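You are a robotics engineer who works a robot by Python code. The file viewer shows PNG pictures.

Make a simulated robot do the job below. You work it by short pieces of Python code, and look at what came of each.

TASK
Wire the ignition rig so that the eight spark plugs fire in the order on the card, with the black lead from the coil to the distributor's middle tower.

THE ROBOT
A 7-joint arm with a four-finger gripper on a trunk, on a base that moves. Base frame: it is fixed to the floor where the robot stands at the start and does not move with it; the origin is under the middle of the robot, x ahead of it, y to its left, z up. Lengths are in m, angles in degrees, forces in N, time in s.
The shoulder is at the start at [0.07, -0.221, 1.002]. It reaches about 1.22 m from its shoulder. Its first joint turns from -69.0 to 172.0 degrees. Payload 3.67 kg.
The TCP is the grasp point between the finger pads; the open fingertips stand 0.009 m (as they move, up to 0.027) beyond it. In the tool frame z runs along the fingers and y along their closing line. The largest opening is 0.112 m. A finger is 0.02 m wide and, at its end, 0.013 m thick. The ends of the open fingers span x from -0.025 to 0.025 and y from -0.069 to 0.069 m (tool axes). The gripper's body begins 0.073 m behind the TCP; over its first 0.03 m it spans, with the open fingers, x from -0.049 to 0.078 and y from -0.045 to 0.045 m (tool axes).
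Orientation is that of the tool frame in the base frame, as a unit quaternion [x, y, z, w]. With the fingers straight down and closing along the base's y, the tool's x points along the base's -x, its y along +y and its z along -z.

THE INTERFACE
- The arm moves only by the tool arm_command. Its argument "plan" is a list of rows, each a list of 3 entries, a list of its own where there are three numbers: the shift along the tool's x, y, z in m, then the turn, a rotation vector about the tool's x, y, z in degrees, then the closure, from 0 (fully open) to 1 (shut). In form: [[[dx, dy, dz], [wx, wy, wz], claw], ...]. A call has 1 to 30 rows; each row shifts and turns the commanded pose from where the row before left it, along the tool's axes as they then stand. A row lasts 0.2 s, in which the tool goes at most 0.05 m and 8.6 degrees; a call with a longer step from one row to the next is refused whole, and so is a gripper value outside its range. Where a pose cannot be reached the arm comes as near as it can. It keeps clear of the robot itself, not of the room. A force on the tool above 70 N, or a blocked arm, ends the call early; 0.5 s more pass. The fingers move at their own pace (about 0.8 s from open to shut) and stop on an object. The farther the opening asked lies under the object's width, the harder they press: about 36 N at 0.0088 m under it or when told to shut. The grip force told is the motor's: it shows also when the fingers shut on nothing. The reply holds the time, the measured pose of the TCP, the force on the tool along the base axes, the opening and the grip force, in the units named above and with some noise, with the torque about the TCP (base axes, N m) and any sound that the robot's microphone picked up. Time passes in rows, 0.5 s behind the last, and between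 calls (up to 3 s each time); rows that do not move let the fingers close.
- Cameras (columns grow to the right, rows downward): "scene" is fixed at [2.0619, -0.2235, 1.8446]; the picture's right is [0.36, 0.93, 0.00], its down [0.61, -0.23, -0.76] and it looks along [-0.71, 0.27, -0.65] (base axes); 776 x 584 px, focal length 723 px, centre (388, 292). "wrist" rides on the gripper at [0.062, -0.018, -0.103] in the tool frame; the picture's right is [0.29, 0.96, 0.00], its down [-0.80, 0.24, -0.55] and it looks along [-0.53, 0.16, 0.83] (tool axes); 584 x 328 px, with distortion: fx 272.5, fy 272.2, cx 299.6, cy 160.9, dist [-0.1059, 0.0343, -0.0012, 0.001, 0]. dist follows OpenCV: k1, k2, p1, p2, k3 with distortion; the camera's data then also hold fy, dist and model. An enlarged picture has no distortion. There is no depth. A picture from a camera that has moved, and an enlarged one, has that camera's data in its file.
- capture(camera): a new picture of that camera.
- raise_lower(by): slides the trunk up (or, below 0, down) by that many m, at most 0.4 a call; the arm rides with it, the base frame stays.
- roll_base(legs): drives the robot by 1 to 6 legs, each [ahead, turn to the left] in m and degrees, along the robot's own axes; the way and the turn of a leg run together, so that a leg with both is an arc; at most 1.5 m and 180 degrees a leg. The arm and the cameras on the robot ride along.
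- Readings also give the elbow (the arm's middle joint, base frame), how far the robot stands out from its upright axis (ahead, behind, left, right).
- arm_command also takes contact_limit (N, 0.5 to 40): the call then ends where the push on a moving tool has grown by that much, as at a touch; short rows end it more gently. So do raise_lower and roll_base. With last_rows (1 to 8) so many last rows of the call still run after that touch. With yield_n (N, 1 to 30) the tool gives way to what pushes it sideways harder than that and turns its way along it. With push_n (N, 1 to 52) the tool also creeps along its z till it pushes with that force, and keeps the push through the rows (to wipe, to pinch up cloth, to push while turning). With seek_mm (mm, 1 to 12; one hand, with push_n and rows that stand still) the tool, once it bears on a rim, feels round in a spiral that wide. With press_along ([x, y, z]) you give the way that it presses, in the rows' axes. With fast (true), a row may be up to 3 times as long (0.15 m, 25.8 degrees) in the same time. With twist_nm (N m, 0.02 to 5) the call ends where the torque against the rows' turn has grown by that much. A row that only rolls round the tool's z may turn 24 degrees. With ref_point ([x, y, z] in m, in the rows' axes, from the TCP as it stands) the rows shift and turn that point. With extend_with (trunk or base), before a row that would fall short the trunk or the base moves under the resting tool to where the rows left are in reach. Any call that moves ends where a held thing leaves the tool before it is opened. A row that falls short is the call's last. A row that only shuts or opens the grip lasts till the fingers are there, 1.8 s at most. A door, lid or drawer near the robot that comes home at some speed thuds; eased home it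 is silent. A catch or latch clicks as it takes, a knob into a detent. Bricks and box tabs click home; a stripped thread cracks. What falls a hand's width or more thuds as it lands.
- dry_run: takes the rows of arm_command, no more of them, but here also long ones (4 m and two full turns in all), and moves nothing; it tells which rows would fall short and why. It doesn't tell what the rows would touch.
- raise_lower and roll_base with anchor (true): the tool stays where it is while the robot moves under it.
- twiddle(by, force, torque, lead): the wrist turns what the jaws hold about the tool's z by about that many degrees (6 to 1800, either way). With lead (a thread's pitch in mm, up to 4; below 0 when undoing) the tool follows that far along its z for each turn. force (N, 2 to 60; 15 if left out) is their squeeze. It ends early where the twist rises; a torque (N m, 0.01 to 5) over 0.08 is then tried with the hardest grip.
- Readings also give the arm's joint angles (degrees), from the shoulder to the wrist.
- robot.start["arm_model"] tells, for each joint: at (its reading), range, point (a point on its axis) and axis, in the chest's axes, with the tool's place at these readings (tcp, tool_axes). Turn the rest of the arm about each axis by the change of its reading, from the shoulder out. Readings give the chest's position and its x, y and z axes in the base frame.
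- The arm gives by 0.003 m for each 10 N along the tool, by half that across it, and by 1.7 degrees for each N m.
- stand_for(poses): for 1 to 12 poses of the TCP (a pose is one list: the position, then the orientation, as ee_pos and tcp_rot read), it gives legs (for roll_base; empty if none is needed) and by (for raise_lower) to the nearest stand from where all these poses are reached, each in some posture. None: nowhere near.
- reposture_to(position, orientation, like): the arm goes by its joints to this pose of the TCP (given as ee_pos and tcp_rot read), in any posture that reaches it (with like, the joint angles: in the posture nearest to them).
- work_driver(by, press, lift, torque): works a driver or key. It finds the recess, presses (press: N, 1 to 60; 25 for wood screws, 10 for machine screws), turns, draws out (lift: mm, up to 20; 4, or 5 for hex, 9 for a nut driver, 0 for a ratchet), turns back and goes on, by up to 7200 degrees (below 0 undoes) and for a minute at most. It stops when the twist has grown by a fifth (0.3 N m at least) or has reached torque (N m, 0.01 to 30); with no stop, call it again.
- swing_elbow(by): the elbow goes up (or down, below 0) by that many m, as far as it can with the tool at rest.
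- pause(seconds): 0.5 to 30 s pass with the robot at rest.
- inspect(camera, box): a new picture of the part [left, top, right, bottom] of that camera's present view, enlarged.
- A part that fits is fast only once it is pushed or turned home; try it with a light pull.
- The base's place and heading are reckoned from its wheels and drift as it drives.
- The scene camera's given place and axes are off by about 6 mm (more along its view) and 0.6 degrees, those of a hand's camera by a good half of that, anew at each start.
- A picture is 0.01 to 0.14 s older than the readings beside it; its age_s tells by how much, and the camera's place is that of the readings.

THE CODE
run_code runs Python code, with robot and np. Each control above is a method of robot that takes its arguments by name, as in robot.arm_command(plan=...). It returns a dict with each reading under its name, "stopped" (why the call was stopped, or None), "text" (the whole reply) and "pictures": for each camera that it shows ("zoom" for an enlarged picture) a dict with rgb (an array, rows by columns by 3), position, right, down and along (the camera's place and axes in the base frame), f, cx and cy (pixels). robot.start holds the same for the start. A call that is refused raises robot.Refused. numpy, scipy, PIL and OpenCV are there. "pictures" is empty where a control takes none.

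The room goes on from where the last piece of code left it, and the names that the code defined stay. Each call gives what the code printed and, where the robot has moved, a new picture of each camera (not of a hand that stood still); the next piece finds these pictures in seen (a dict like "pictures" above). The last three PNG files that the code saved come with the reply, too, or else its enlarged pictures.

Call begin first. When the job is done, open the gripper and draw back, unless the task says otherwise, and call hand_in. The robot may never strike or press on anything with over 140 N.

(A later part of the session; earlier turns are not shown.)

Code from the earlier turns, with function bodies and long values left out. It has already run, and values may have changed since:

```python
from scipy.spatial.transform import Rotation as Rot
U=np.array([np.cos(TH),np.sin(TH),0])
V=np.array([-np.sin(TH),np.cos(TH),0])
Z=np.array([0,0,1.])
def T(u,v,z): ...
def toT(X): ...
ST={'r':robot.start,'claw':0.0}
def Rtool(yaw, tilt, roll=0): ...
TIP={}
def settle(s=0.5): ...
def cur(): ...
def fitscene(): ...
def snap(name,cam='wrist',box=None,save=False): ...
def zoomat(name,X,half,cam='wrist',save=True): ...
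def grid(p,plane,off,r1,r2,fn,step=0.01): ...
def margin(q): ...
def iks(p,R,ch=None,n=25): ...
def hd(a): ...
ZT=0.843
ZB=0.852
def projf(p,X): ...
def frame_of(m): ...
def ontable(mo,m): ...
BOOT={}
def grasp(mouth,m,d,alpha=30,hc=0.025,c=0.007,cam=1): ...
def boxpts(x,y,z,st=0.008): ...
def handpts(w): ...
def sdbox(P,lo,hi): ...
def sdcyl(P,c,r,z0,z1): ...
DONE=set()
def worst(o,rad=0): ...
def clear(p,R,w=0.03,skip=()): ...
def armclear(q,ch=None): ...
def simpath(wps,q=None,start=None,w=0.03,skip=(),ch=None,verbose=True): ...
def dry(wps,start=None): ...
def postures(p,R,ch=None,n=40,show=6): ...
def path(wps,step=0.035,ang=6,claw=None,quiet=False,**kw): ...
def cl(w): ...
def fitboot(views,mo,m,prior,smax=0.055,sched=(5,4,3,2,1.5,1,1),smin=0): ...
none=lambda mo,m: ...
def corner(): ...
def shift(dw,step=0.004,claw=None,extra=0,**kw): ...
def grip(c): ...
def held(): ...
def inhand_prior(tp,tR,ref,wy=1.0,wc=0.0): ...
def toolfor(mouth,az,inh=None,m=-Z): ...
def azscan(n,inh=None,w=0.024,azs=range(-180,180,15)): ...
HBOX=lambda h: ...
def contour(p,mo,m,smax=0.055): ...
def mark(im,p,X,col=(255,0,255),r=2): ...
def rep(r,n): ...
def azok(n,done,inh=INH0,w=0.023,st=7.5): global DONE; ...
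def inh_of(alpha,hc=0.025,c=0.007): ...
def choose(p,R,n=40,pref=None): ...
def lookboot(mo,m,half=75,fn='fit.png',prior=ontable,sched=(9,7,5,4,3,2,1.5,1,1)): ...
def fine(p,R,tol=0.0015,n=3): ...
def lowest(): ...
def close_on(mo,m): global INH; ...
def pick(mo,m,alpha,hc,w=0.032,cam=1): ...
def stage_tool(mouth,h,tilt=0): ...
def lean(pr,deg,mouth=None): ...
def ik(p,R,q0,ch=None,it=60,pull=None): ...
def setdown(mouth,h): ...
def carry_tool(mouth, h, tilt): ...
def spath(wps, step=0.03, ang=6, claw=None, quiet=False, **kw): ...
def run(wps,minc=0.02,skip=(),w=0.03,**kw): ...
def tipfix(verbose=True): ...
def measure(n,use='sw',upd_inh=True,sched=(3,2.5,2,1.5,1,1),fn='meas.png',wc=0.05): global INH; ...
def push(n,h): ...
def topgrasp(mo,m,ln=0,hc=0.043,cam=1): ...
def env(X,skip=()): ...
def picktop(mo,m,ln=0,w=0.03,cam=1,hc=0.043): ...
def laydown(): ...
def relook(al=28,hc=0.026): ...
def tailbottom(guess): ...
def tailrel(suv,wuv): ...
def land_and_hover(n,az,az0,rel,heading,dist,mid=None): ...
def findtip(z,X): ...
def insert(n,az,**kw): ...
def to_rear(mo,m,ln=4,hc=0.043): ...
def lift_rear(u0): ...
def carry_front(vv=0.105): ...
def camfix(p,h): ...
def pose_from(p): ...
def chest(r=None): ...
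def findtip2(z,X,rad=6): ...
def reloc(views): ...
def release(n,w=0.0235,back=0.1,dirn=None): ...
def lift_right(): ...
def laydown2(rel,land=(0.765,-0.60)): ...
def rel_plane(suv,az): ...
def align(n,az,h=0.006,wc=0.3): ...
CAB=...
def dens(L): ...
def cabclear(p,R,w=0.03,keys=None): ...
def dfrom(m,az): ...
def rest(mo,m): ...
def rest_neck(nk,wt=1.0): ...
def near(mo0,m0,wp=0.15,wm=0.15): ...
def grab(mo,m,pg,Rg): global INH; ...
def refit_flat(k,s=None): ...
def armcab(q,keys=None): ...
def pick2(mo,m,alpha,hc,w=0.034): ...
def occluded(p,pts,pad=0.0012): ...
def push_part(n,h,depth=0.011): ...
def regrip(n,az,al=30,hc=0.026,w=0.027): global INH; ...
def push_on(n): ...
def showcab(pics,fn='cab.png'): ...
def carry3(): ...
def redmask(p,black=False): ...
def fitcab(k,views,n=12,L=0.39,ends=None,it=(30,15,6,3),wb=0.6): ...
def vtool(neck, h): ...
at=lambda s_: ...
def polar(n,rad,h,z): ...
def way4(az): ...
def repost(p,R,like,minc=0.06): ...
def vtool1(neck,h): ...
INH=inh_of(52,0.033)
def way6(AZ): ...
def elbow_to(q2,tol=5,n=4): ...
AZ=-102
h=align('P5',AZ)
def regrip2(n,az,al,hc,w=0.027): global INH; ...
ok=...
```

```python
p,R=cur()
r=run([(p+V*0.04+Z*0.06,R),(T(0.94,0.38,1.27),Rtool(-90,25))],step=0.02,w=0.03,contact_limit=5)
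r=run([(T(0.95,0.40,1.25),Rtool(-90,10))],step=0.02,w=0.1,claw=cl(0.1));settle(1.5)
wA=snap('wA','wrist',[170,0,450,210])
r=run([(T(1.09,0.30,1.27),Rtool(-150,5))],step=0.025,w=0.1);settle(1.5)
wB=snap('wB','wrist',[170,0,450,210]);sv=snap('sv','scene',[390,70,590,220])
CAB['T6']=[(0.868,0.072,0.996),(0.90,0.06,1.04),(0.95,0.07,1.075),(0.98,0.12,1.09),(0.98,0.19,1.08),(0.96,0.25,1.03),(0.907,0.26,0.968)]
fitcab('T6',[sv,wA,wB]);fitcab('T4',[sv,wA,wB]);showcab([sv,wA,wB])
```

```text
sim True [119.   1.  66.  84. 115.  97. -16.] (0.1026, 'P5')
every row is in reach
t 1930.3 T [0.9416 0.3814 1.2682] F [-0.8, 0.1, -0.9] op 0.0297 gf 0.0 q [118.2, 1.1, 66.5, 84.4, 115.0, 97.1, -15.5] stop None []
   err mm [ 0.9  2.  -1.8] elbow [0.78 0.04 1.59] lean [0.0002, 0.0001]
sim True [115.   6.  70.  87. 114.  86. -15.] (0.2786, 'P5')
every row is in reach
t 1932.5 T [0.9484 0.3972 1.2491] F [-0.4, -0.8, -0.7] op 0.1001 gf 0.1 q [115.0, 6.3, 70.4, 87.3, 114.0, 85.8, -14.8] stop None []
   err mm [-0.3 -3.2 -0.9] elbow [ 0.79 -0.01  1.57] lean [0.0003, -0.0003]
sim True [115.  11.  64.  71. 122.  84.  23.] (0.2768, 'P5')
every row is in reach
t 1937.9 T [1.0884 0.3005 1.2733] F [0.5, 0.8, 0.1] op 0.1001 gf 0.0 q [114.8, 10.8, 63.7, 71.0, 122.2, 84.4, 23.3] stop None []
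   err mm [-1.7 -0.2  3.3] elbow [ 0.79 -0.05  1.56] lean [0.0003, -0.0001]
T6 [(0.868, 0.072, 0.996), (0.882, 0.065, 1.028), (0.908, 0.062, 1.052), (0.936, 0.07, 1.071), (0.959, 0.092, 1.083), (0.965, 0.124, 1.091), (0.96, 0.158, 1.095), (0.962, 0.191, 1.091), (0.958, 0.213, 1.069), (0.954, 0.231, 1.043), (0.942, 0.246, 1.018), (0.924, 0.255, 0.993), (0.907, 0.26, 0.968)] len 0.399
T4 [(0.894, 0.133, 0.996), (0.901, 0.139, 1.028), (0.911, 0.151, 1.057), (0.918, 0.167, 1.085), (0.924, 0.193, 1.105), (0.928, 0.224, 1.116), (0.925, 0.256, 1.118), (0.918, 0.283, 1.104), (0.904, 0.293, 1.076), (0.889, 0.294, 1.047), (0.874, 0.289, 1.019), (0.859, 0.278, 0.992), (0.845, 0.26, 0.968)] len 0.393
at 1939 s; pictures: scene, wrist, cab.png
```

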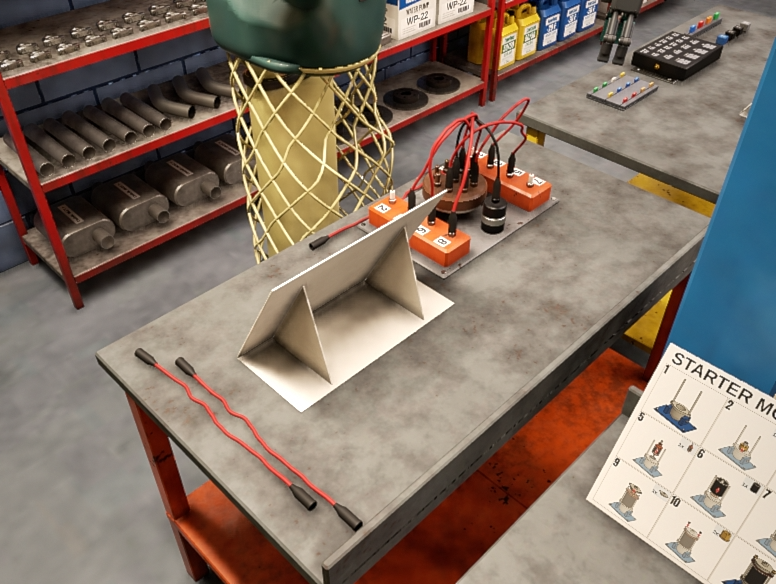

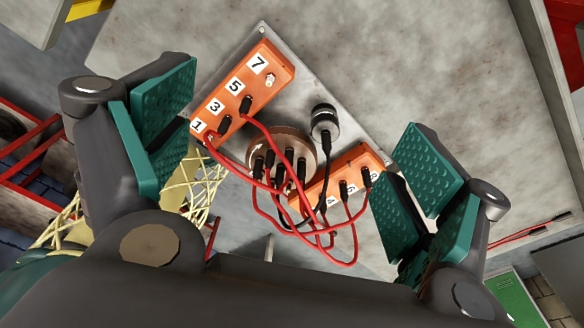

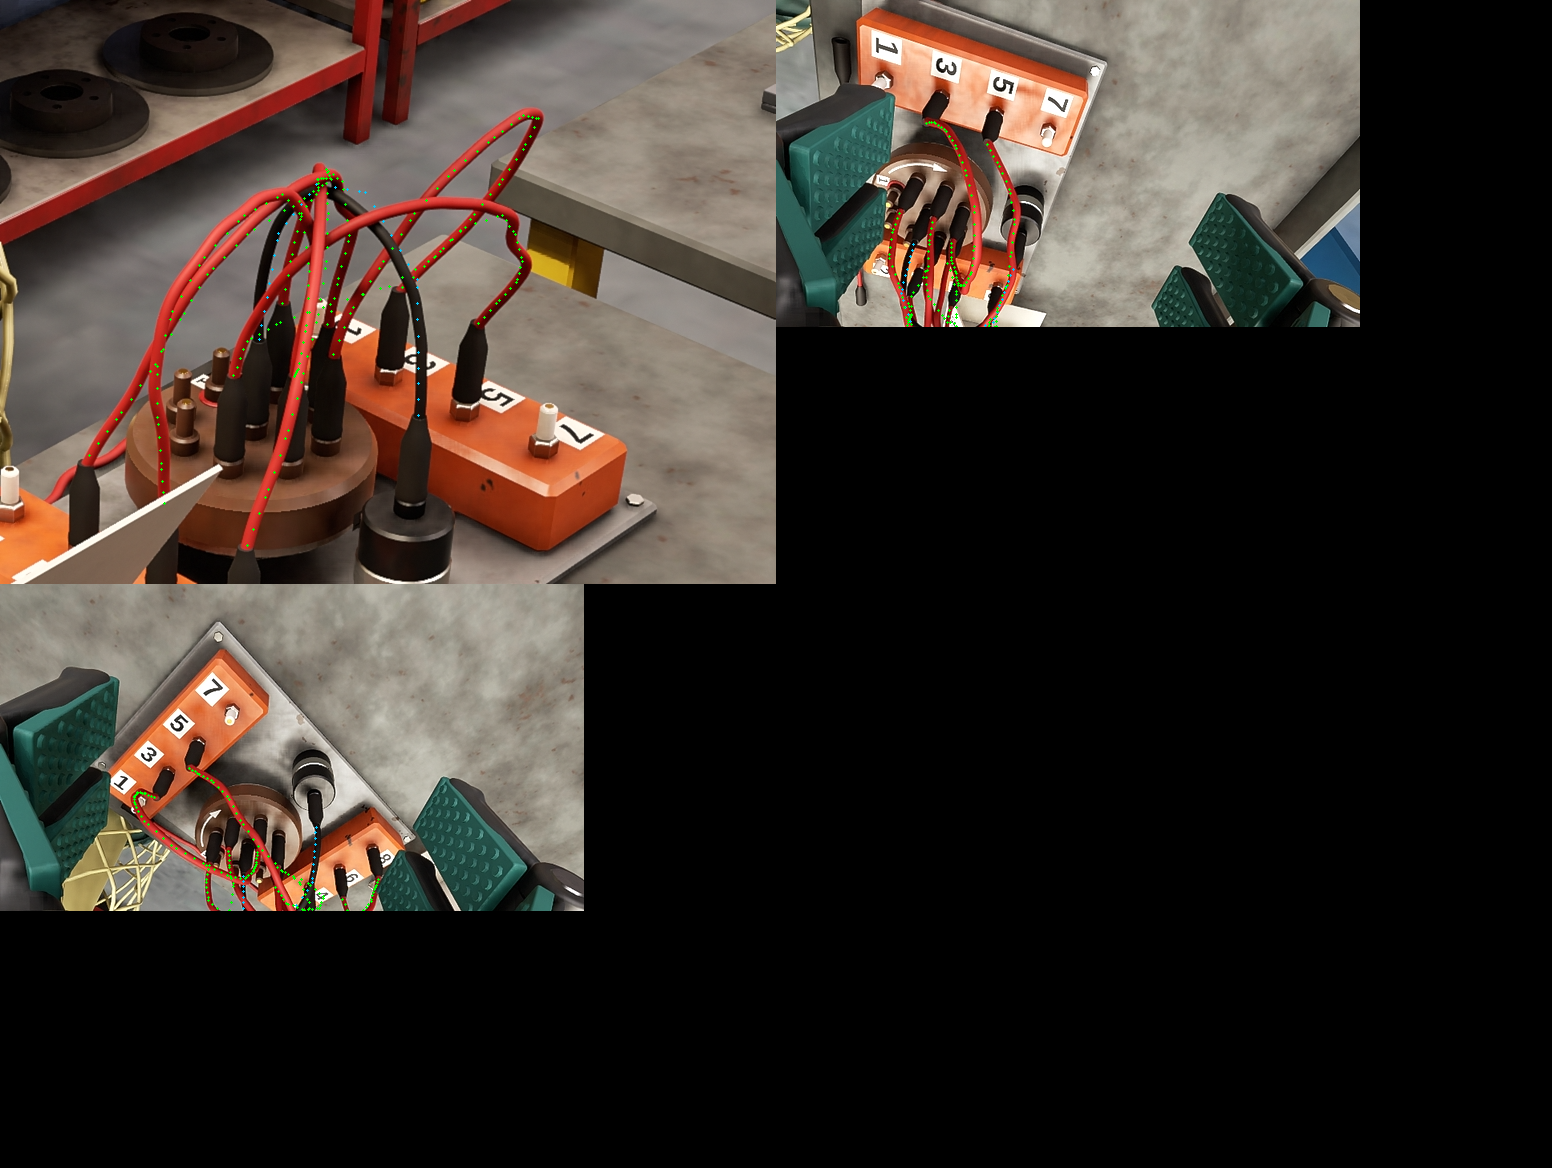

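```python
print({k:(toT(v[0]).round(3).tolist(),round(float(np.degrees(np.arctan2(v[1]@V,v[1]@U))))) for k,v in BOOT.items()})
CAB['C']=[(0.851,0.115,0.996),(0.853,0.115,1.05),(0.868,0.115,1.095),(0.90,0.115,1.112),(0.94,0.115,1.10),(0.968,0.115,1.06),(0.9735,0.114,0.996)]
for al,hc in ((30,0.026),(40,0.03)):
    ih=inh_of(al,hc);azok('T7',DONE,ih,0.024)
    print([(az,min(min(cabclear(*toolfor(TIP['T7']+Z*h,az,ih),0.024).values()) for h in (-0.023,0,0.02))) for az in (0,15,30,45,60,75)])
mo=T(0.724,-0.237,ZB);m=hd(-89)
for al,hc in ((30,0.026),(35,0.028),(40,0.03)):
    pg,Rg=grasp(mo,m,-Z,al,hc);print(al,clear(pg,Rg,0.034),min(cabclear(pg,Rg,0.034).values()));postures(pg,Rg,n=30,show=3)
```

```text
{'A1': ([0.74, -0.68, 0.852], 176), 'A2': ([1.243, -0.681, 0.852], 0), 'B1': ([0.818, -0.653, 0.852], 176), 'B2': ([1.321, -0.655, 0.852], 0), 'K1': ([0.829, -0.602, 0.852], 175), 'K2': ([1.231, -0.606, 0.852], 0), 'C1': ([0.767, -0.612, 0.852], -92), 'D1': ([0.721, -0.235, 0.852], -89), 'E1': ([1.179, -0.426, 0.852], -91), 'E2': ([1.184, 0.073, 0.852], 90), 'F1': ([1.249, -0.509, 0.852], -80), 'F2': ([1.139, -0.022, 0.852], 105), 'G1': ([1.256, -0.434, 0.852], -90), 'G2': ([1.258, 0.064, 0.852], 90), 'H1': ([1.303, -0.363, 0.852], -91), 'H2': ([1.305, 0.135, 0.852], 90)}
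T7  -45:2 22.5:2 30:4 37.5:5 45:5 52.5:5 60:3 67.5:2 75:1 82.5:2 90:1
[(0, 0.019), (15, 0.022), (30, 0.022), (45, 0.016), (60, 0.011), (75, -0.001)]
T7  -45:2 22.5:2 30:4 37.5:5 45:5 52.5:6 60:3 67.5:2 75:1 82.5:2 90:2 97.5:1
[(0, 0.019), (15, 0.022), (30, 0.021), (45, 0.015), (60, 0.009), (75, 0.005)]
30 ((0.002, 'table'), (0.006, 'bankR')) 0.079
    [ 105.    3.   -1.  122. -102.  -62.   20.] m22 elbow [ 0.83 -0.01  1.46] (0.0318, 'P2')
    [  99.   35.   23.  122. -117.  -95.    8.] m20 elbow [ 0.76 -0.28  1.39] (0.0318, 'P2')
    [ 105.    7.    2.  122.   76.   66. -161.] m11 elbow [ 0.83 -0.05  1.46] (0.0318, 'P2')
35 ((0.002, 'table'), (0.0137, 'bankR')) 0.079
    [ 106.   21.    9.  124. -111.  -74.   14.] m20 elbow [ 0.8  -0.16  1.46] (0.0419, 'P2')
    [  99.   41.   25.  124. -120.  -94.    4.] m20 elbow [ 0.73 -0.31  1.39] (0.0419, 'P2')
    [ 106.   23.   10.  124.   68.   76. -167.] m5 elbow [ 0.8  -0.18  1.45] (0.0419, 'P2')
40 ((0.002, 'table'), (0.0147, 'bankR')) 0.079
    [ 109.   12.    1.  125. -110.  -59.   18.] m19 elbow [ 0.81 -0.1   1.49] (0.054, 'P2')
    [  97.   48.   31.  125. -124.  -95.   -1.] m19 elbow [ 0.69 -0.36  1.37] (0.054, 'P2')
    [ 107.   -6.  -10.  125.   73.   41. -154.] m17 elbow [0.82 0.06 1.48] (0.054, 'P2')
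at 1939 s; pictures: none, as the robot has not moved
```

```python
grip(cl(0.04))
r=run([(T(1.10,0.20,1.36),Rtool(-170,-10)),(T(1.12,0.15,1.36),Rtool(180,-45))],step=0.03,w=0.04)
pg,Rg=grasp(mo,m,-Z,33,0.027)
ph,Rh=T(0.95,-0.02,1.36),Rtool(120,-30)
L=postures(ph,Rh,n=40,show=6)
```

```text
sim True [135.  27.  48. 103.  78.  50.  81.] (0.3142, 'coil')
every row is in reach
t 1944.0 T [1.1208 0.1505 1.3594] F [0.5, -0.1, 0.0] op 0.0397 gf 0.0 q [134.1, 27.8, 48.6, 103.0, 77.1, 50.7, 81.6] stop None []
   err mm [ 0.5  0.8 -0.6] elbow [ 0.68 -0.21  1.67] lean [0.0001, -0.0005]
    [138.  40.  52. 113.  96.  90. 121.] m25 elbow [ 0.62 -0.31  1.65] (0.4291, 'card')
    [147.  33.  39. 113. -78. -80. -60.] m23 elbow [ 0.59 -0.26  1.72] (0.441, 'card')
    [152.  27.  31. 113. 107.  72. 118.] m18 elbow [ 0.57 -0.21  1.76] (0.4418, 'card')
    [129.  44.  64. 113. -89. -99. -58.] m16 elbow [ 0.64 -0.33  1.6 ] (0.4099, 'card')
    [157.  18.  22. 113. -64. -62. -67.] m13 elbow [ 0.55 -0.14  1.81] (0.4418, 'card')
    [123.  46.  72. 113.  88. 104. 122.] m11 elbow [ 0.66 -0.34  1.56] (0.3942, 'card')
at 1944 s; pictures: scene, wrist
```

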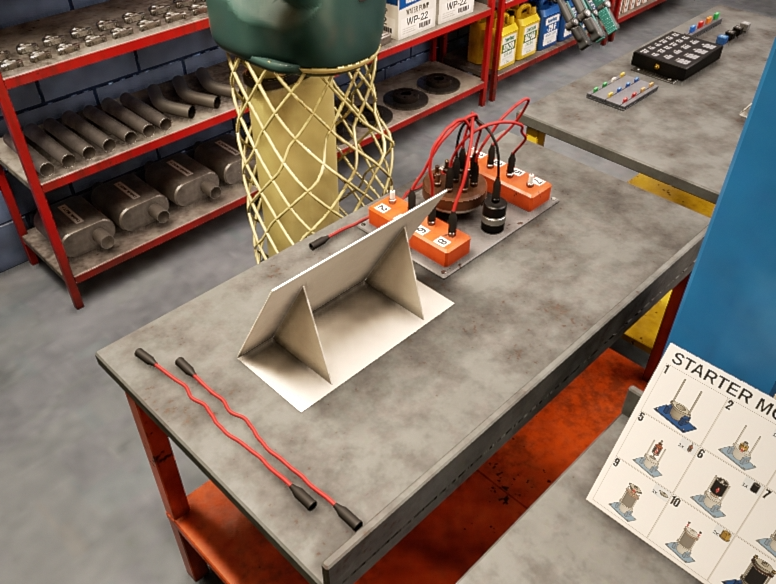

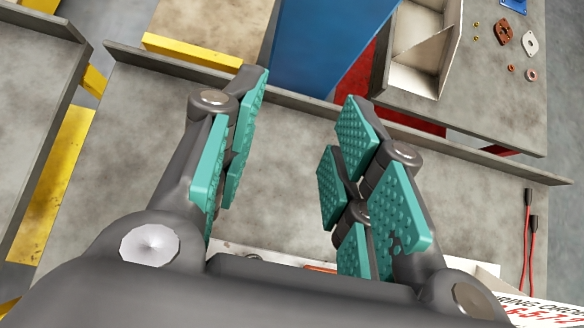

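```python
r=run([(T(1.12,0.26,1.36),Rtool(205,-50))],step=0.03,w=0.04);elbow_to(8)
ph,Rh=T(1.02,0.08,1.36),Rtool(130,-20)
r=repost(ph,Rh,[145,20,30,110,-60,-60,-80])
```

```text
sim True [130.  26.  53. 101.  75.  35.  66.] (0.3574, 'coil')
every row is in reach
t 1946.5 T [1.1204 0.2613 1.3601] F [0.1, 0.1, -1.2] op 0.0397 gf 0.1 q [129.8, 25.9, 53.3, 101.5, 75.6, 35.4, 65.8] stop None []
   err mm [-0.2  1.4  0.1] elbow [ 0.71 -0.19  1.65] lean [0.0004, -0.0003]
q [144.4, 10.0, 29.5, 101.6, 82.7, 12.8, 76.6] elbow [ 0.64 -0.06  1.76]
target True [147.  18.  32. 100. -57. -64. -80.]
(0.193, [1.0, 0.14, 1.34]) [[1.12, 0.26, 1.36], [1.1, 0.31, 1.39], [1.05, 0.32, 1.39], [1.01, 0.28, 1.36], [1.0, 0.19, 1.34], [1.02, 0.08, 1.36]]
t 1953.4 T [1.0238 0.0806 1.3607] F [0.6, 0.0, -0.7] op 0.0397 gf 0.1 q [147.7, 15.9, 30.4, 99.7, -54.9, -63.0, -81.4] stop None []
elbow [ 0.62 -0.12  1.77] [0.1291 0.3001 1.3605]
at 1953 s; pictures: scene, wrist
```

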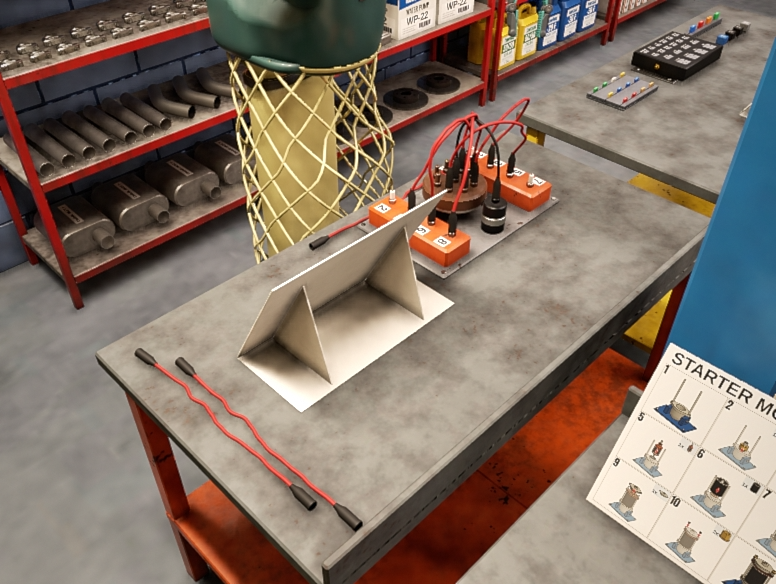

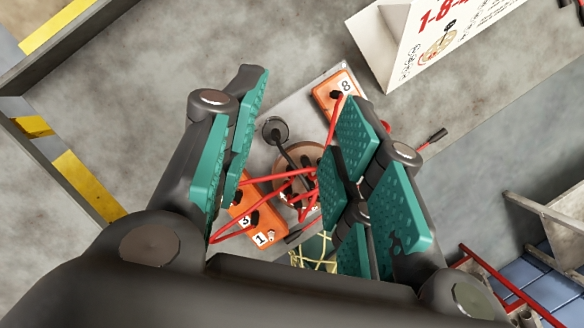

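```python
def armcab_path(wps,q=None):
    q=np.array(ST['r']['joint angles'] if q is None else q,float);p0,R0=cur();o=[]
    for p1,R1 in wps:
        rv=Rot.from_matrix(R0.T@R1).as_rotvec();n=int(max(1,np.linalg.norm(p1-p0)/0.03,np.degrees(np.linalg.norm(rv))/8));W=[]
        for i in range(1,n+1):
            p=p0+(p1-p0)*i/n;R=R0@Rot.from_rotvec(rv*i/n).as_matrix();q,_=ik(p,R,q);c={**{'a'+k:v for k,v in armcab(q).items()},**cabclear(p,R,0.03)};W.append(min((v,k) for k,v in c.items()))
        o.append(min(W));p0,R0=p1,R1
    return o
pg,Rg=grasp(mo,m,-Z,33,0.027)
wps=[(T(0.78,-0.12,1.28),Rtool(100,-30)),(pg+Z*0.2,Rg),(pg+Z*0.06-m*0.02,Rg)]
print(armcab_path(wps+[(pg,Rg)]));ok,q,out=simpath(wps+[(pg,Rg)],w=0.034)
r=run(wps,step=0.025,w=0.04,claw=cl(0.045))
mo,m=lookboot(mo,m)
```

```text
[(0.143, 'T5'), (0.147, 'T3'), (0.082, 'T3'), (0.078, 'T3')]
 -> [ 0.78 -0.12  1.28] ok [166.  18.   6. 134. -67. -54. -45.] [(0.2045, 'card'), (0.278, 'card'), (0.3624, 'card')]
 -> [ 0.7235 -0.206   1.0774] ok [131.  -1.  -5. 137. -97. -53.   7.] [(0.1738, 'P4'), (0.1635, 'P4'), (0.2047, 'P4')]
 -> [ 0.7231 -0.186   0.9374] ok [ 113.   -2.   -3.  128. -100.  -55.   19.] [(0.0541, 'bankR'), (0.0397, 'bankR'), (0.0901, 'P2')]
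 -> [ 0.7235 -0.206   0.8774] ok [ 106.   -0.   -4.  123. -103.  -55.   21.] [(0.002, 'table'), (0.0118, 'bankR'), (0.0375, 'P2')]
sim True [ 113.   -2.   -3.  128. -100.  -55.   19.] (0.0397, 'bankR')
every row is in reach
t 1962.0 T [ 0.7208 -0.1857  0.934 ] F [0.3, 0.4, 0.1] op 0.0445 gf 0.1 q [112.9, -0.3, -1.7, 128.4, -100.4, -56.4, 18.9] stop None []
   err mm [-2.2 -0.7 -3.4] elbow [0.81 0.01 1.53] lean [0.0004, -0.0003]
boot [ 0.7248 -0.2343  0.852 ] heading -88.7 mz 0.00 (0.05, 0.0, 86) moved mm [ 0.7509  2.7264 -0.0254]
at 1963 s; pictures: scene, wrist, fit.png
```

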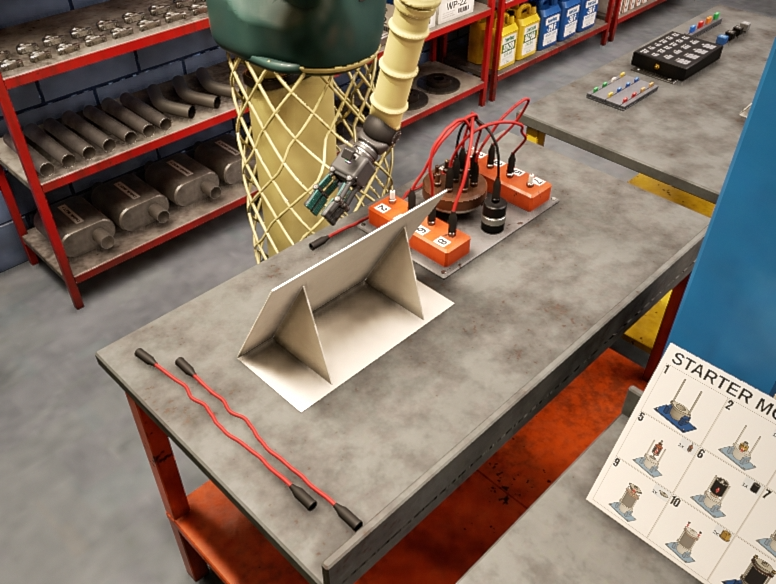

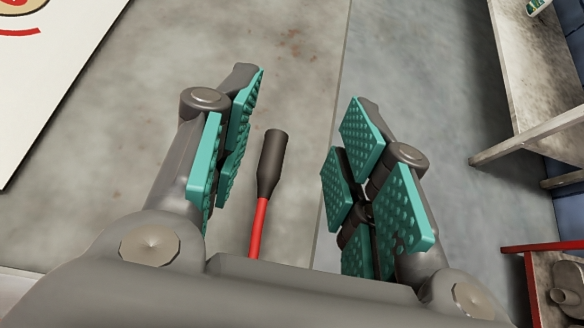

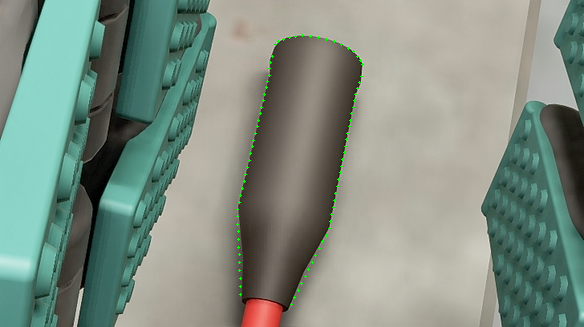

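```python
m[2]=0;m/=np.linalg.norm(m);mo[2]=ZB
ok=pick2(mo,m,33,0.027);print(ok)
if ok:
    p,R=cur();r=spath([(p+Z*0.10,R)],step=0.01,contact_limit=5);settle(1)
    s2=snap('s2','scene',[270,130,450,265],save=True)
```

```text
pre err [ 1.0981 -0.021   0.4655]
boot moved [ 0.978  -0.9373  0.0486] deg 0.4 (0.08, -0.04, 83)
touch z 0.8441 [-0.55, 0.22, 1.01] off [-1.3776  0.8806 -0.8814]
grip 0.0184 35.9 [-0.12, -0.28, 0.14]
INH (array([-0.0059,  0.    ,  0.0396]), array([0.5422, 0.    , 0.8403]))
True
t 1978.6 T [ 0.7234 -0.2024  0.9764] F [-0.2, 0.2, -0.3] op 0.0184 gf 35.2 q [118.0, -0.1, -3.9, 131.6, -101.6, -55.2, 16.8] stop None []
   err mm [-2.1  1.  -2. ] elbow [0.79 0.01 1.57] lean [0.0004, -0.0003]
at 1980 s; pictures: scene, wrist, fit.png, s2.png
```

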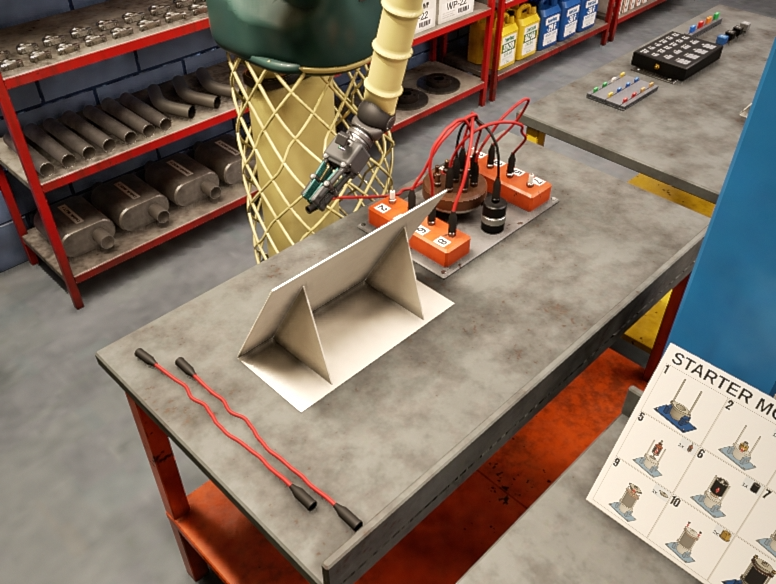

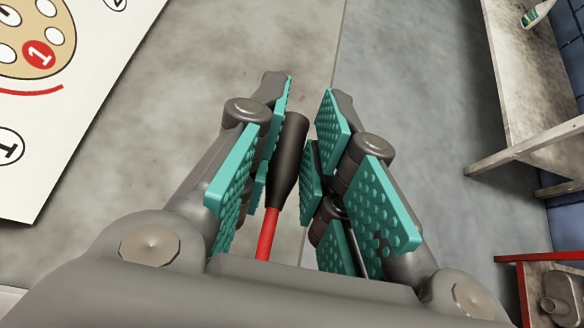

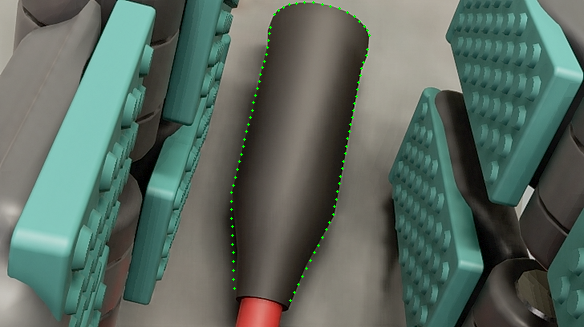

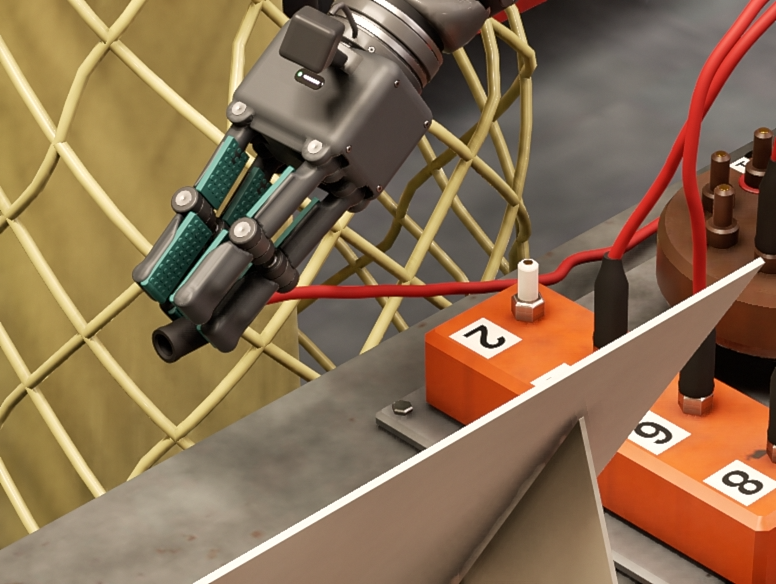

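```python
W=[carry_tool(T(0.728,-0.17,1.06),-89,12),carry_tool(T(0.735,-0.07,1.17),-89,35),carry_tool(T(0.745,0.04,1.22),-89,62),toolfor(T(0.755,0.13,1.22),90),toolfor(T(0.76,0.21,1.20),90)]
print(armcab_path(W));ok,q,out=simpath(W)
r=run(W,step=0.012,ang=3,contact_limit=5);settle(4)
s2=snap('s2','scene',[330,0,630,225],save=True)
```

```text
[(0.115, 'T3'), (0.149, 'T5'), (0.16, 'T5'), (0.144, 'T3'), (0.132, 'T2')]
 -> [ 0.7276 -0.1461  1.0921] ok [139.   3.   1. 139. -90. -48.  -0.] [(0.1135, 'bankR'), (0.1027, 'P2'), (0.1531, 'P4')]
 -> [ 0.7348 -0.0605  1.2089] ok [160.  18.  11. 139. -65. -48. -29.] [(0.1624, 'P4'), (0.1967, 'P4'), (0.2803, 'T6')]
 -> [0.7452 0.0308 1.259 ] ok [162.  35.  21. 136. -48. -47. -40.] [(0.2333, 'P4'), (0.3068, 'T6'), (0.3796, 'card')]
 -> [0.755  0.1036 1.2501] ok [152.  49.  28. 136. -41. -35. -47.] [(0.2258, 'C'), (0.2949, 'card'), (0.3618, 'card')]
 -> [0.76   0.1836 1.2301] ok [145.  38.  34. 135. -40. -25. -42.] [(0.2005, 'T2'), (0.2718, 'T6'), (0.3474, 'card')]
sim True [145.  38.  34. 135. -40. -25. -42.] (0.1027, 'P2')
every row is in reach
t 2005.8 T [0.7605 0.1836 1.2324] F [-0.4, 0.3, -0.5] op 0.0184 gf 36.1 q [145.4, 38.1, 34.0, 135.2, -39.6, -24.9, -41.6] stop None []
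   err mm [0.5 0.2 2.3] elbow [ 0.59 -0.3   1.69] lean [0.0002, -0.0001]
at 2010 s; pictures: scene, wrist, s2.png
```

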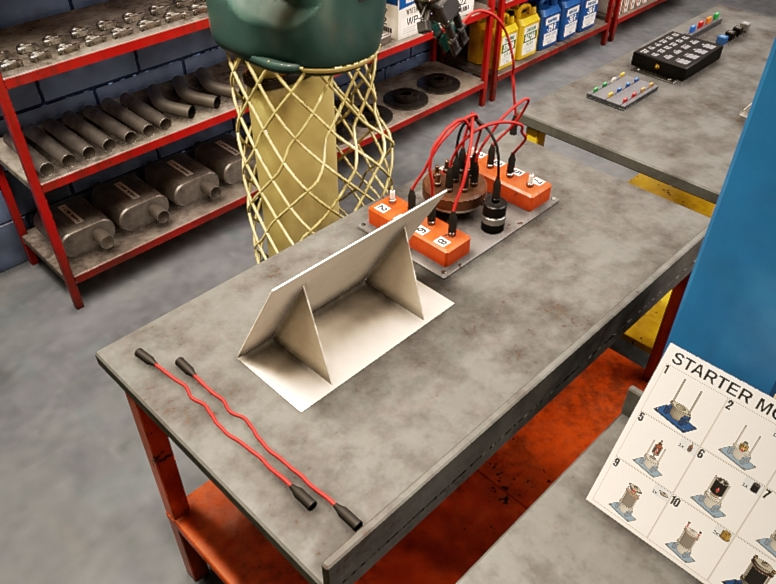

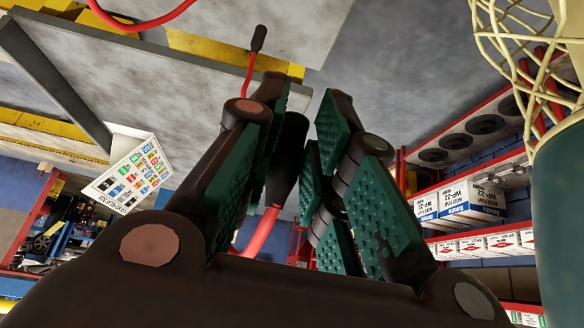

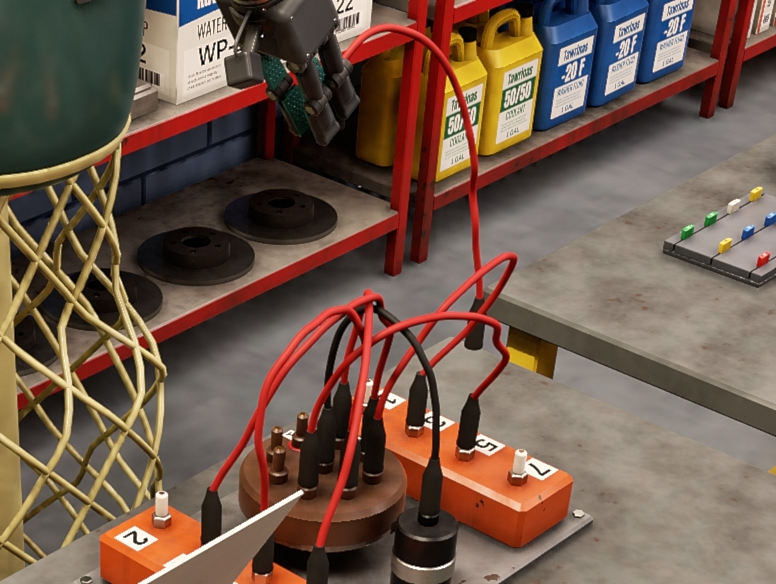

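```python
rel=tailrel((514,135),(261,26))
AZ=50
land=TIP['T7']+hd(99)*0.33;land[2]=ZT;m0=land-rel;print(toT(land),toT(m0))
W=[toolfor(m0+Z*0.05,90),toolfor(m0-Z*0.002,90),toolfor(T(0.79,0.13,1.07),70),toolfor(TIP['T7']+Z*0.05-U*0.01,54),toolfor(TIP['T7']+Z*0.02,AZ)]
print(armcab_path(W));ok,q,out=simpath(W+[toolfor(TIP['T7']-Z*0.022,AZ)],w=0.02,skip=('T7',))
```

```text
tail bottom [0.819  0.3857 0.9362] [0.0019, 0.0019] rel [ 0.0585  0.1755 -0.2661]
[0.7808 0.3975 0.843 ] [0.7223 0.222  1.1091]
[(0.134, 'T2'), (0.104, 'T2'), (0.045, 'C'), (0.028, 'T3'), (0.015, 'T6')]
 -> [0.7223 0.1956 1.1892] ok [144.  33.  30. 140. -43. -15. -39.] [(0.1779, 'T2'), (0.2411, 'C'), (0.3492, 'C')]
 -> [0.7223 0.1956 1.1372] ok [140.  28.  27. 140. -46.  -7. -39.] [(0.135, 'T2'), (0.1941, 'C'), (0.3006, 'C')]
 -> [0.781  0.1052 1.1001] ok [142.  29.  12. 138. -44.   3. -35.] [(0.0848, 'C'), (0.1644, 'T6'), (0.2744, 'T6')]
 -> [0.8069 0.0502 1.0426] ok [137.  24.   4. 136. -38.  17. -31.] [(0.0414, 'T6'), (0.1174, 'P4'), (0.2259, 'P4')]
 -> [0.8155 0.0514 1.0126] ok [132.  21.   3. 135. -34.  23. -31.] [(0.0147, 'T6'), (0.0882, 'P4'), (0.1973, 'P4')]
 -> [0.8155 0.0514 0.9706] ok [126.  20.   4. 133. -34.  26. -32.] [(0.0071, 'T8'), (0.0519, 'P4'), (0.16, 'P4')]
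at 2010 s; pictures: none, as the robot has not moved
```

```python
r=run(W[:1],step=0.01,contact_limit=5);settle(3)
r=run(W[1:2],step=0.005,contact_limit=5);settle(1)
s1=snap('s1','scene',[400,60,600,210],save=True)
r=run(W[2:],minc=0.005,step=0.01,ang=3,contact_limit=4,w=0.02);settle(1)
a,b=measure('T7');s2=snap('s2','scene',[360,60,600,240],save=True)
```

```text
sim True [144.  33.  30. 140. -43. -15. -39.] (0.1756, 'T2')
every row is in reach
t 2013.4 T [0.7222 0.1949 1.1885] F [-1.1, 0.5, -0.2] op 0.0184 gf 36.2 q [144.5, 32.7, 30.0, 140.1, -42.5, -14.6, -39.0] stop None []
   err mm [ 0.2 -0.7 -0.7] elbow [ 0.61 -0.26  1.71] lean [0.0003, -0.0002]
sim True [140.  28.  26. 140. -46.  -7. -39.] (0.132, 'T2')
every row is in reach
t 2020.7 T [0.7234 0.1971 1.1368] F [0.1, -1.1, -0.8] op 0.0184 gf 36.4 q [139.8, 27.9, 26.4, 139.8, -45.4, -6.8, -39.9] stop None []
   err mm [ 0.3  1.8 -0.4] elbow [ 0.65 -0.22  1.7 ] lean [0.0003, -0.0004]
sim True [132.  22.   4. 135. -34.  22. -32.] (0.0147, 'T6')
every row is in reach
t 2031.8 T [0.8159 0.0503 1.0123] F [0.6, -0.1, 0.5] op 0.0184 gf 36.0 q [132.1, 21.7, 3.3, 134.9, -34.8, 22.7, -30.8] stop None []
   err mm [ 0.9 -0.8 -0.3] elbow [ 0.71 -0.18  1.66] lean [0.0002, -0.0003]
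tipfix ['T7'] dx [0.06 0.43 0.51] res 0.04
inhand [-5.4  0.8 39.3] alpha 34.0 by -0.050 (0.2, 0.02, 59)
mouth-tip (u,v,z) mm [-0.3 -0.3 20.3] axis [ 0.027 -0.046 -0.999]
at 2033 s; pictures: scene, wrist, s1.png, meas.png, s2.png
```

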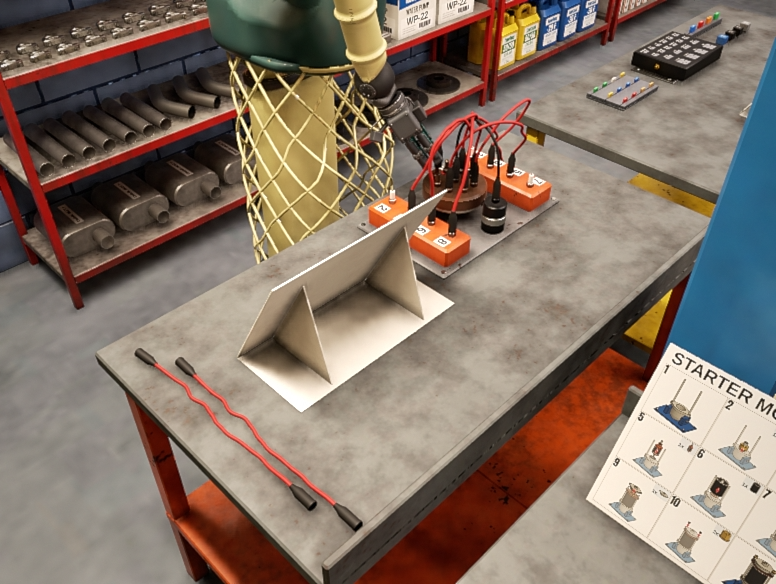

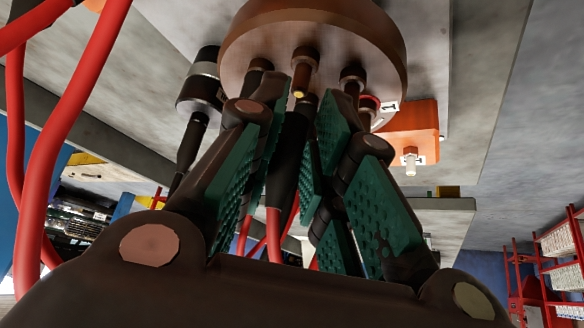

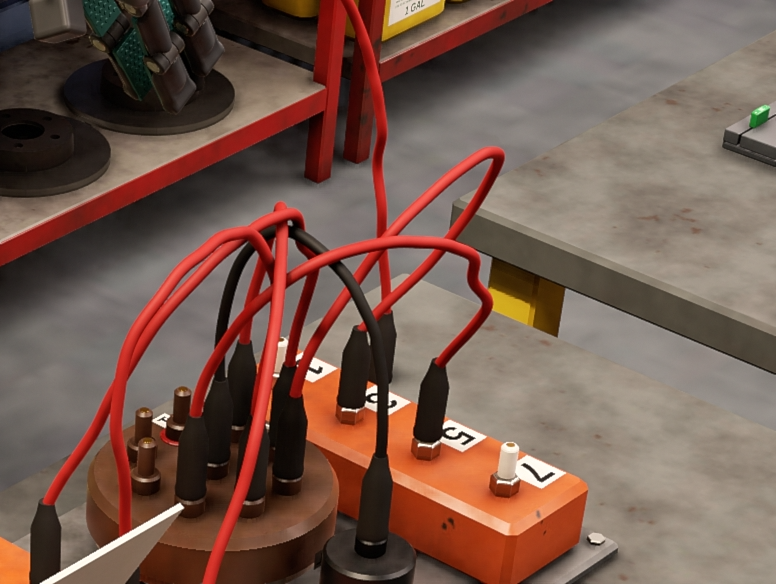

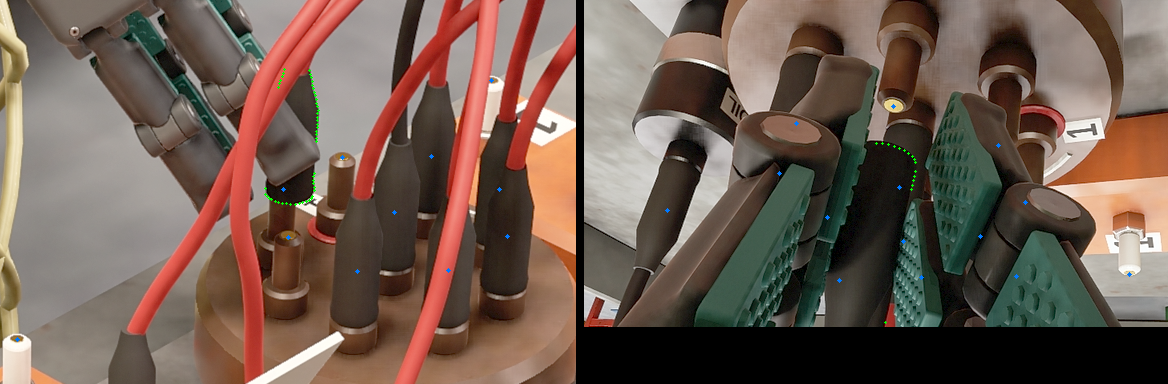

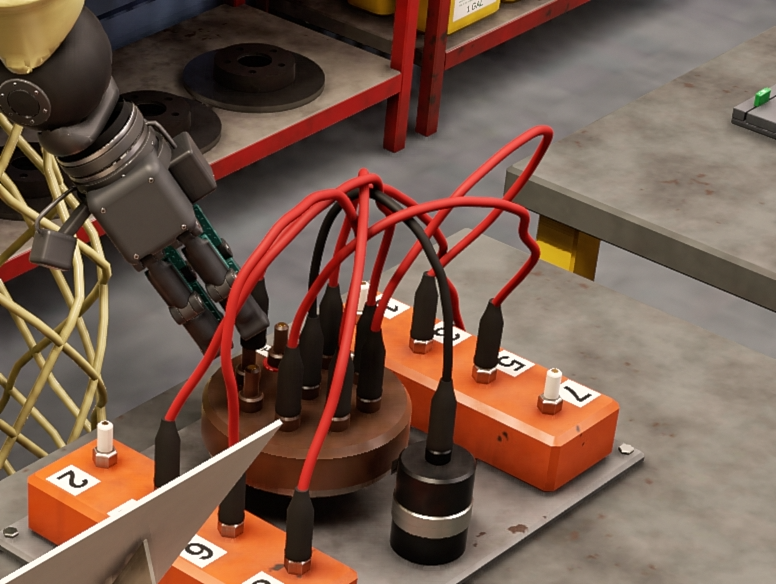

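```python
b_=INH[1].copy();b_[1]=-0.02;INH=(INH[0],b_/np.linalg.norm(b_))
ok=insert('T7',AZ,w=0.0245,back=0.09)
```

```text
tipfix [] dx [0. 0. 0.] res -1.00
inhand [-5.4  3.6 39.9] alpha 34.3 by -0.015 (0.18, 0.02, 62)
mouth-tip (u,v,z) mm [-1.7  2.3  5.1] axis [-0.011  0.    -1.   ]
tipfix [] dx [0. 0. 0.] res -1.00
inhand [-4.6  0.8 38.9] alpha 34.2 by 0.030 (0.13, 0.09, 73)
mouth-tip (u,v,z) mm [ 0.9 -2.1  4.7] axis [-0.043  0.03  -0.999]
tipfix [] dx [0. 0. 0.] res -1.00
inhand [-4.6  0.8 38.9] alpha 34.2 by 0.028 (0.15, 0.05, 72)
mouth-tip (u,v,z) mm [ 0.9 -2.1  4.7] axis [-0.042  0.029 -0.999]
tipfix [] dx [0. 0. 0.] res -1.00
inhand [-6.2  3.4 40.1] alpha 34.4 by -0.014 (0.19, 0.02, 60)
mouth-tip (u,v,z) mm [-3.1  1.7  4.4] axis [-0.012  0.    -1.   ]
mouth-tip [ 1.8 -0.7 -1.1] F [-0.8  0.2  1. ] op 0.018 []
mouth-tip [ 1.2 -0.1 -5.4] F [-2.6 -0.2  2.2] op 0.018 []
mouth-tip [ 1.3 -0.5 -7. ] F [-2.4 -0.1  2.7] op 0.018 []
mouth-tip [  0.3  -0.1 -11.3] F [-2.2  2.1  2.8] op 0.018 []
mouth-tip [  0.4  -1.  -13.1] F [-1.9  2.7  2.6] op 0.018 []
mouth-tip [  1.1  -0.5 -14.5] F [-2.  -0.7  6.4] op 0.018 []
mouth-tip [ -0.6  -0.5 -16.8] F [-3.9  0.8 10.2] op 0.018 []
mouth-tip [  0.1  -0.3 -17.6] F [-2.5 -0.8 11. ] op 0.018 []
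mouth-tip [ -0.3  -1.1 -20.2] F [-2.8 -0.6 10.1] op 0.018 []
mouth-tip [ -0.3  -0.6 -21.1] F [-0.5  0.7 10.3] op 0.018 ['heard: snap']
pull test mouth-tip [  0.2   0.4 -21.9] F [ 2.8  1.7 -5.4] op 0.018 []
mouth-tip [  1.2  -1.3 -20. ] F [-2.7 -1.1 -2.7] op 0.018 []
mouth-tip [-12.1 -14.3   7.5] F [-0.3  0.1 -0.6] op 0.0245 []
INSERTED T7
at 2079 s; pictures: scene, wrist, meas.png, s.png, s2.png
```

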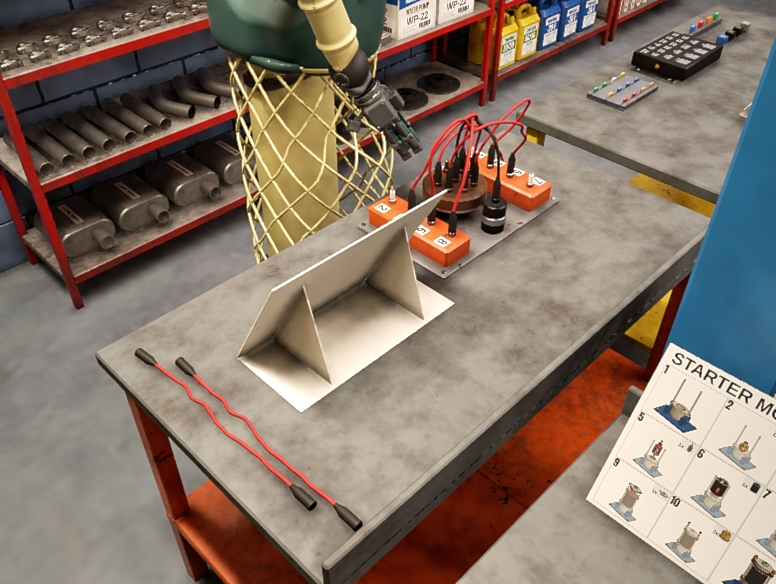

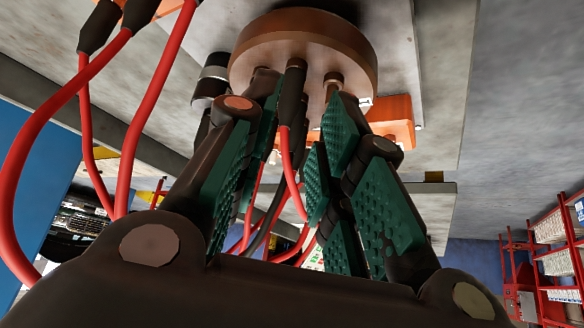

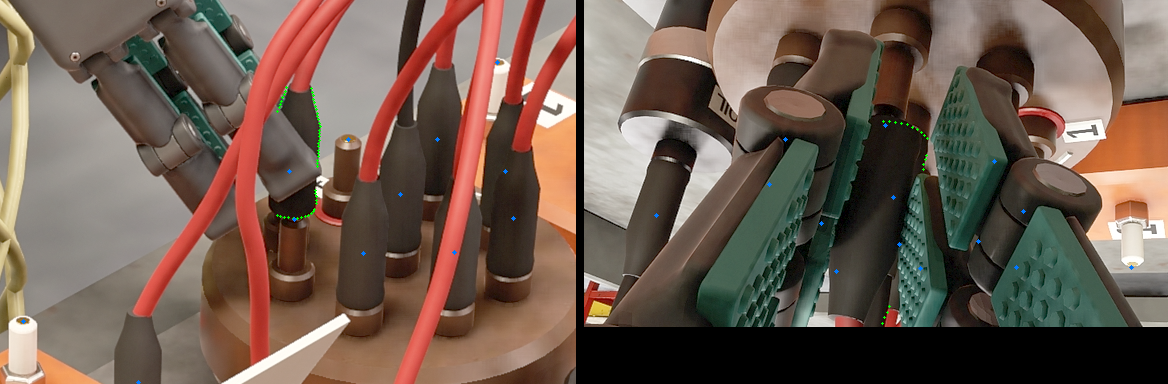

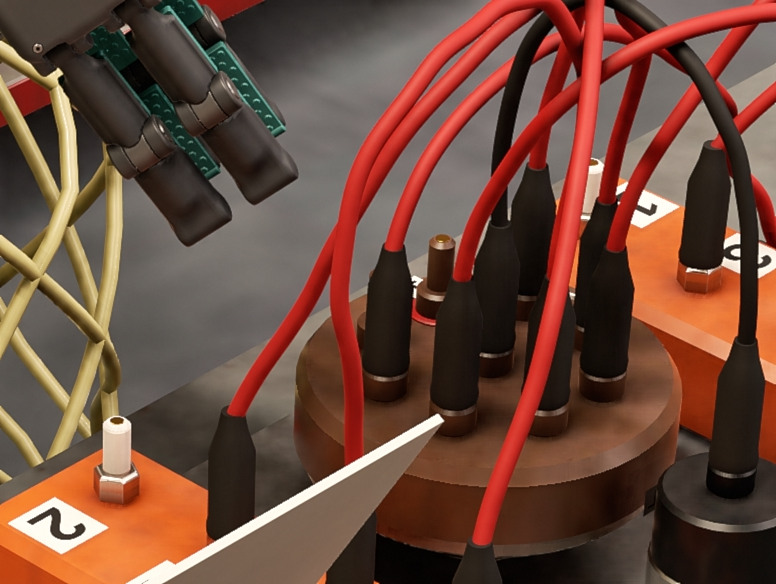

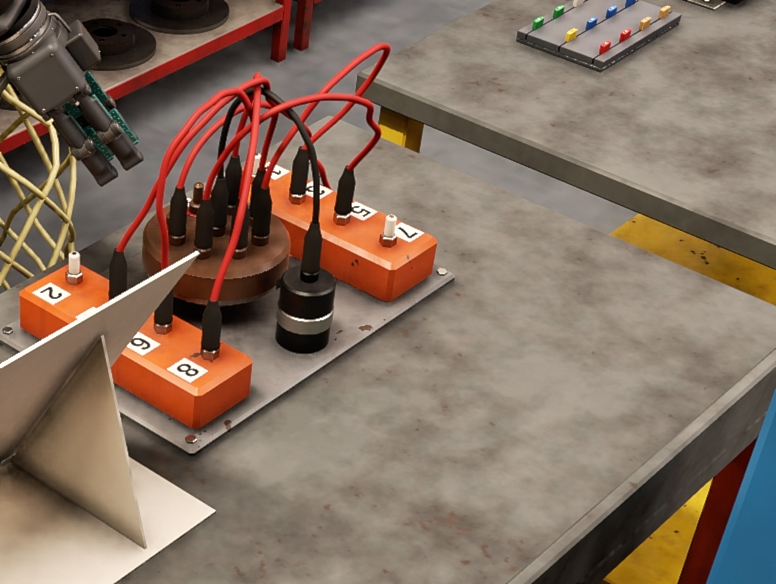

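```python
p,R=cur()
wps=[(p+Z*0.1-U*0.01,R),(T(0.76,0.2,1.25),Rtool(70,10)),(T(0.78,0.38,1.18),Rtool(80,0))]
print(armcab_path(wps));r=run(wps,step=0.025,w=0.03);grip(cl(0.1));settle(1.5)
wA=snap('wA','wrist',None,save=True)
```

```text
[(0.043, 'T3'), (0.088, 'T3'), (0.137, 'T4')]
sim True [147.  -9.  40. 115. -25. -36. -19.] (0.0816, 'P4')
every row is in reach
t 2084.5 T [0.7821 0.3788 1.1788] F [1.1, 0.3, 0.1] op 0.0245 gf 0.1 q [146.8, -9.5, 39.8, 115.0, -24.6, -36.0, -19.5] stop None []
   err mm [ 2.4 -0.3 -1.2] elbow [0.62 0.12 1.77] lean [0.0004, 0.0]
at 2087 s; pictures: scene, wrist, wA.png
```

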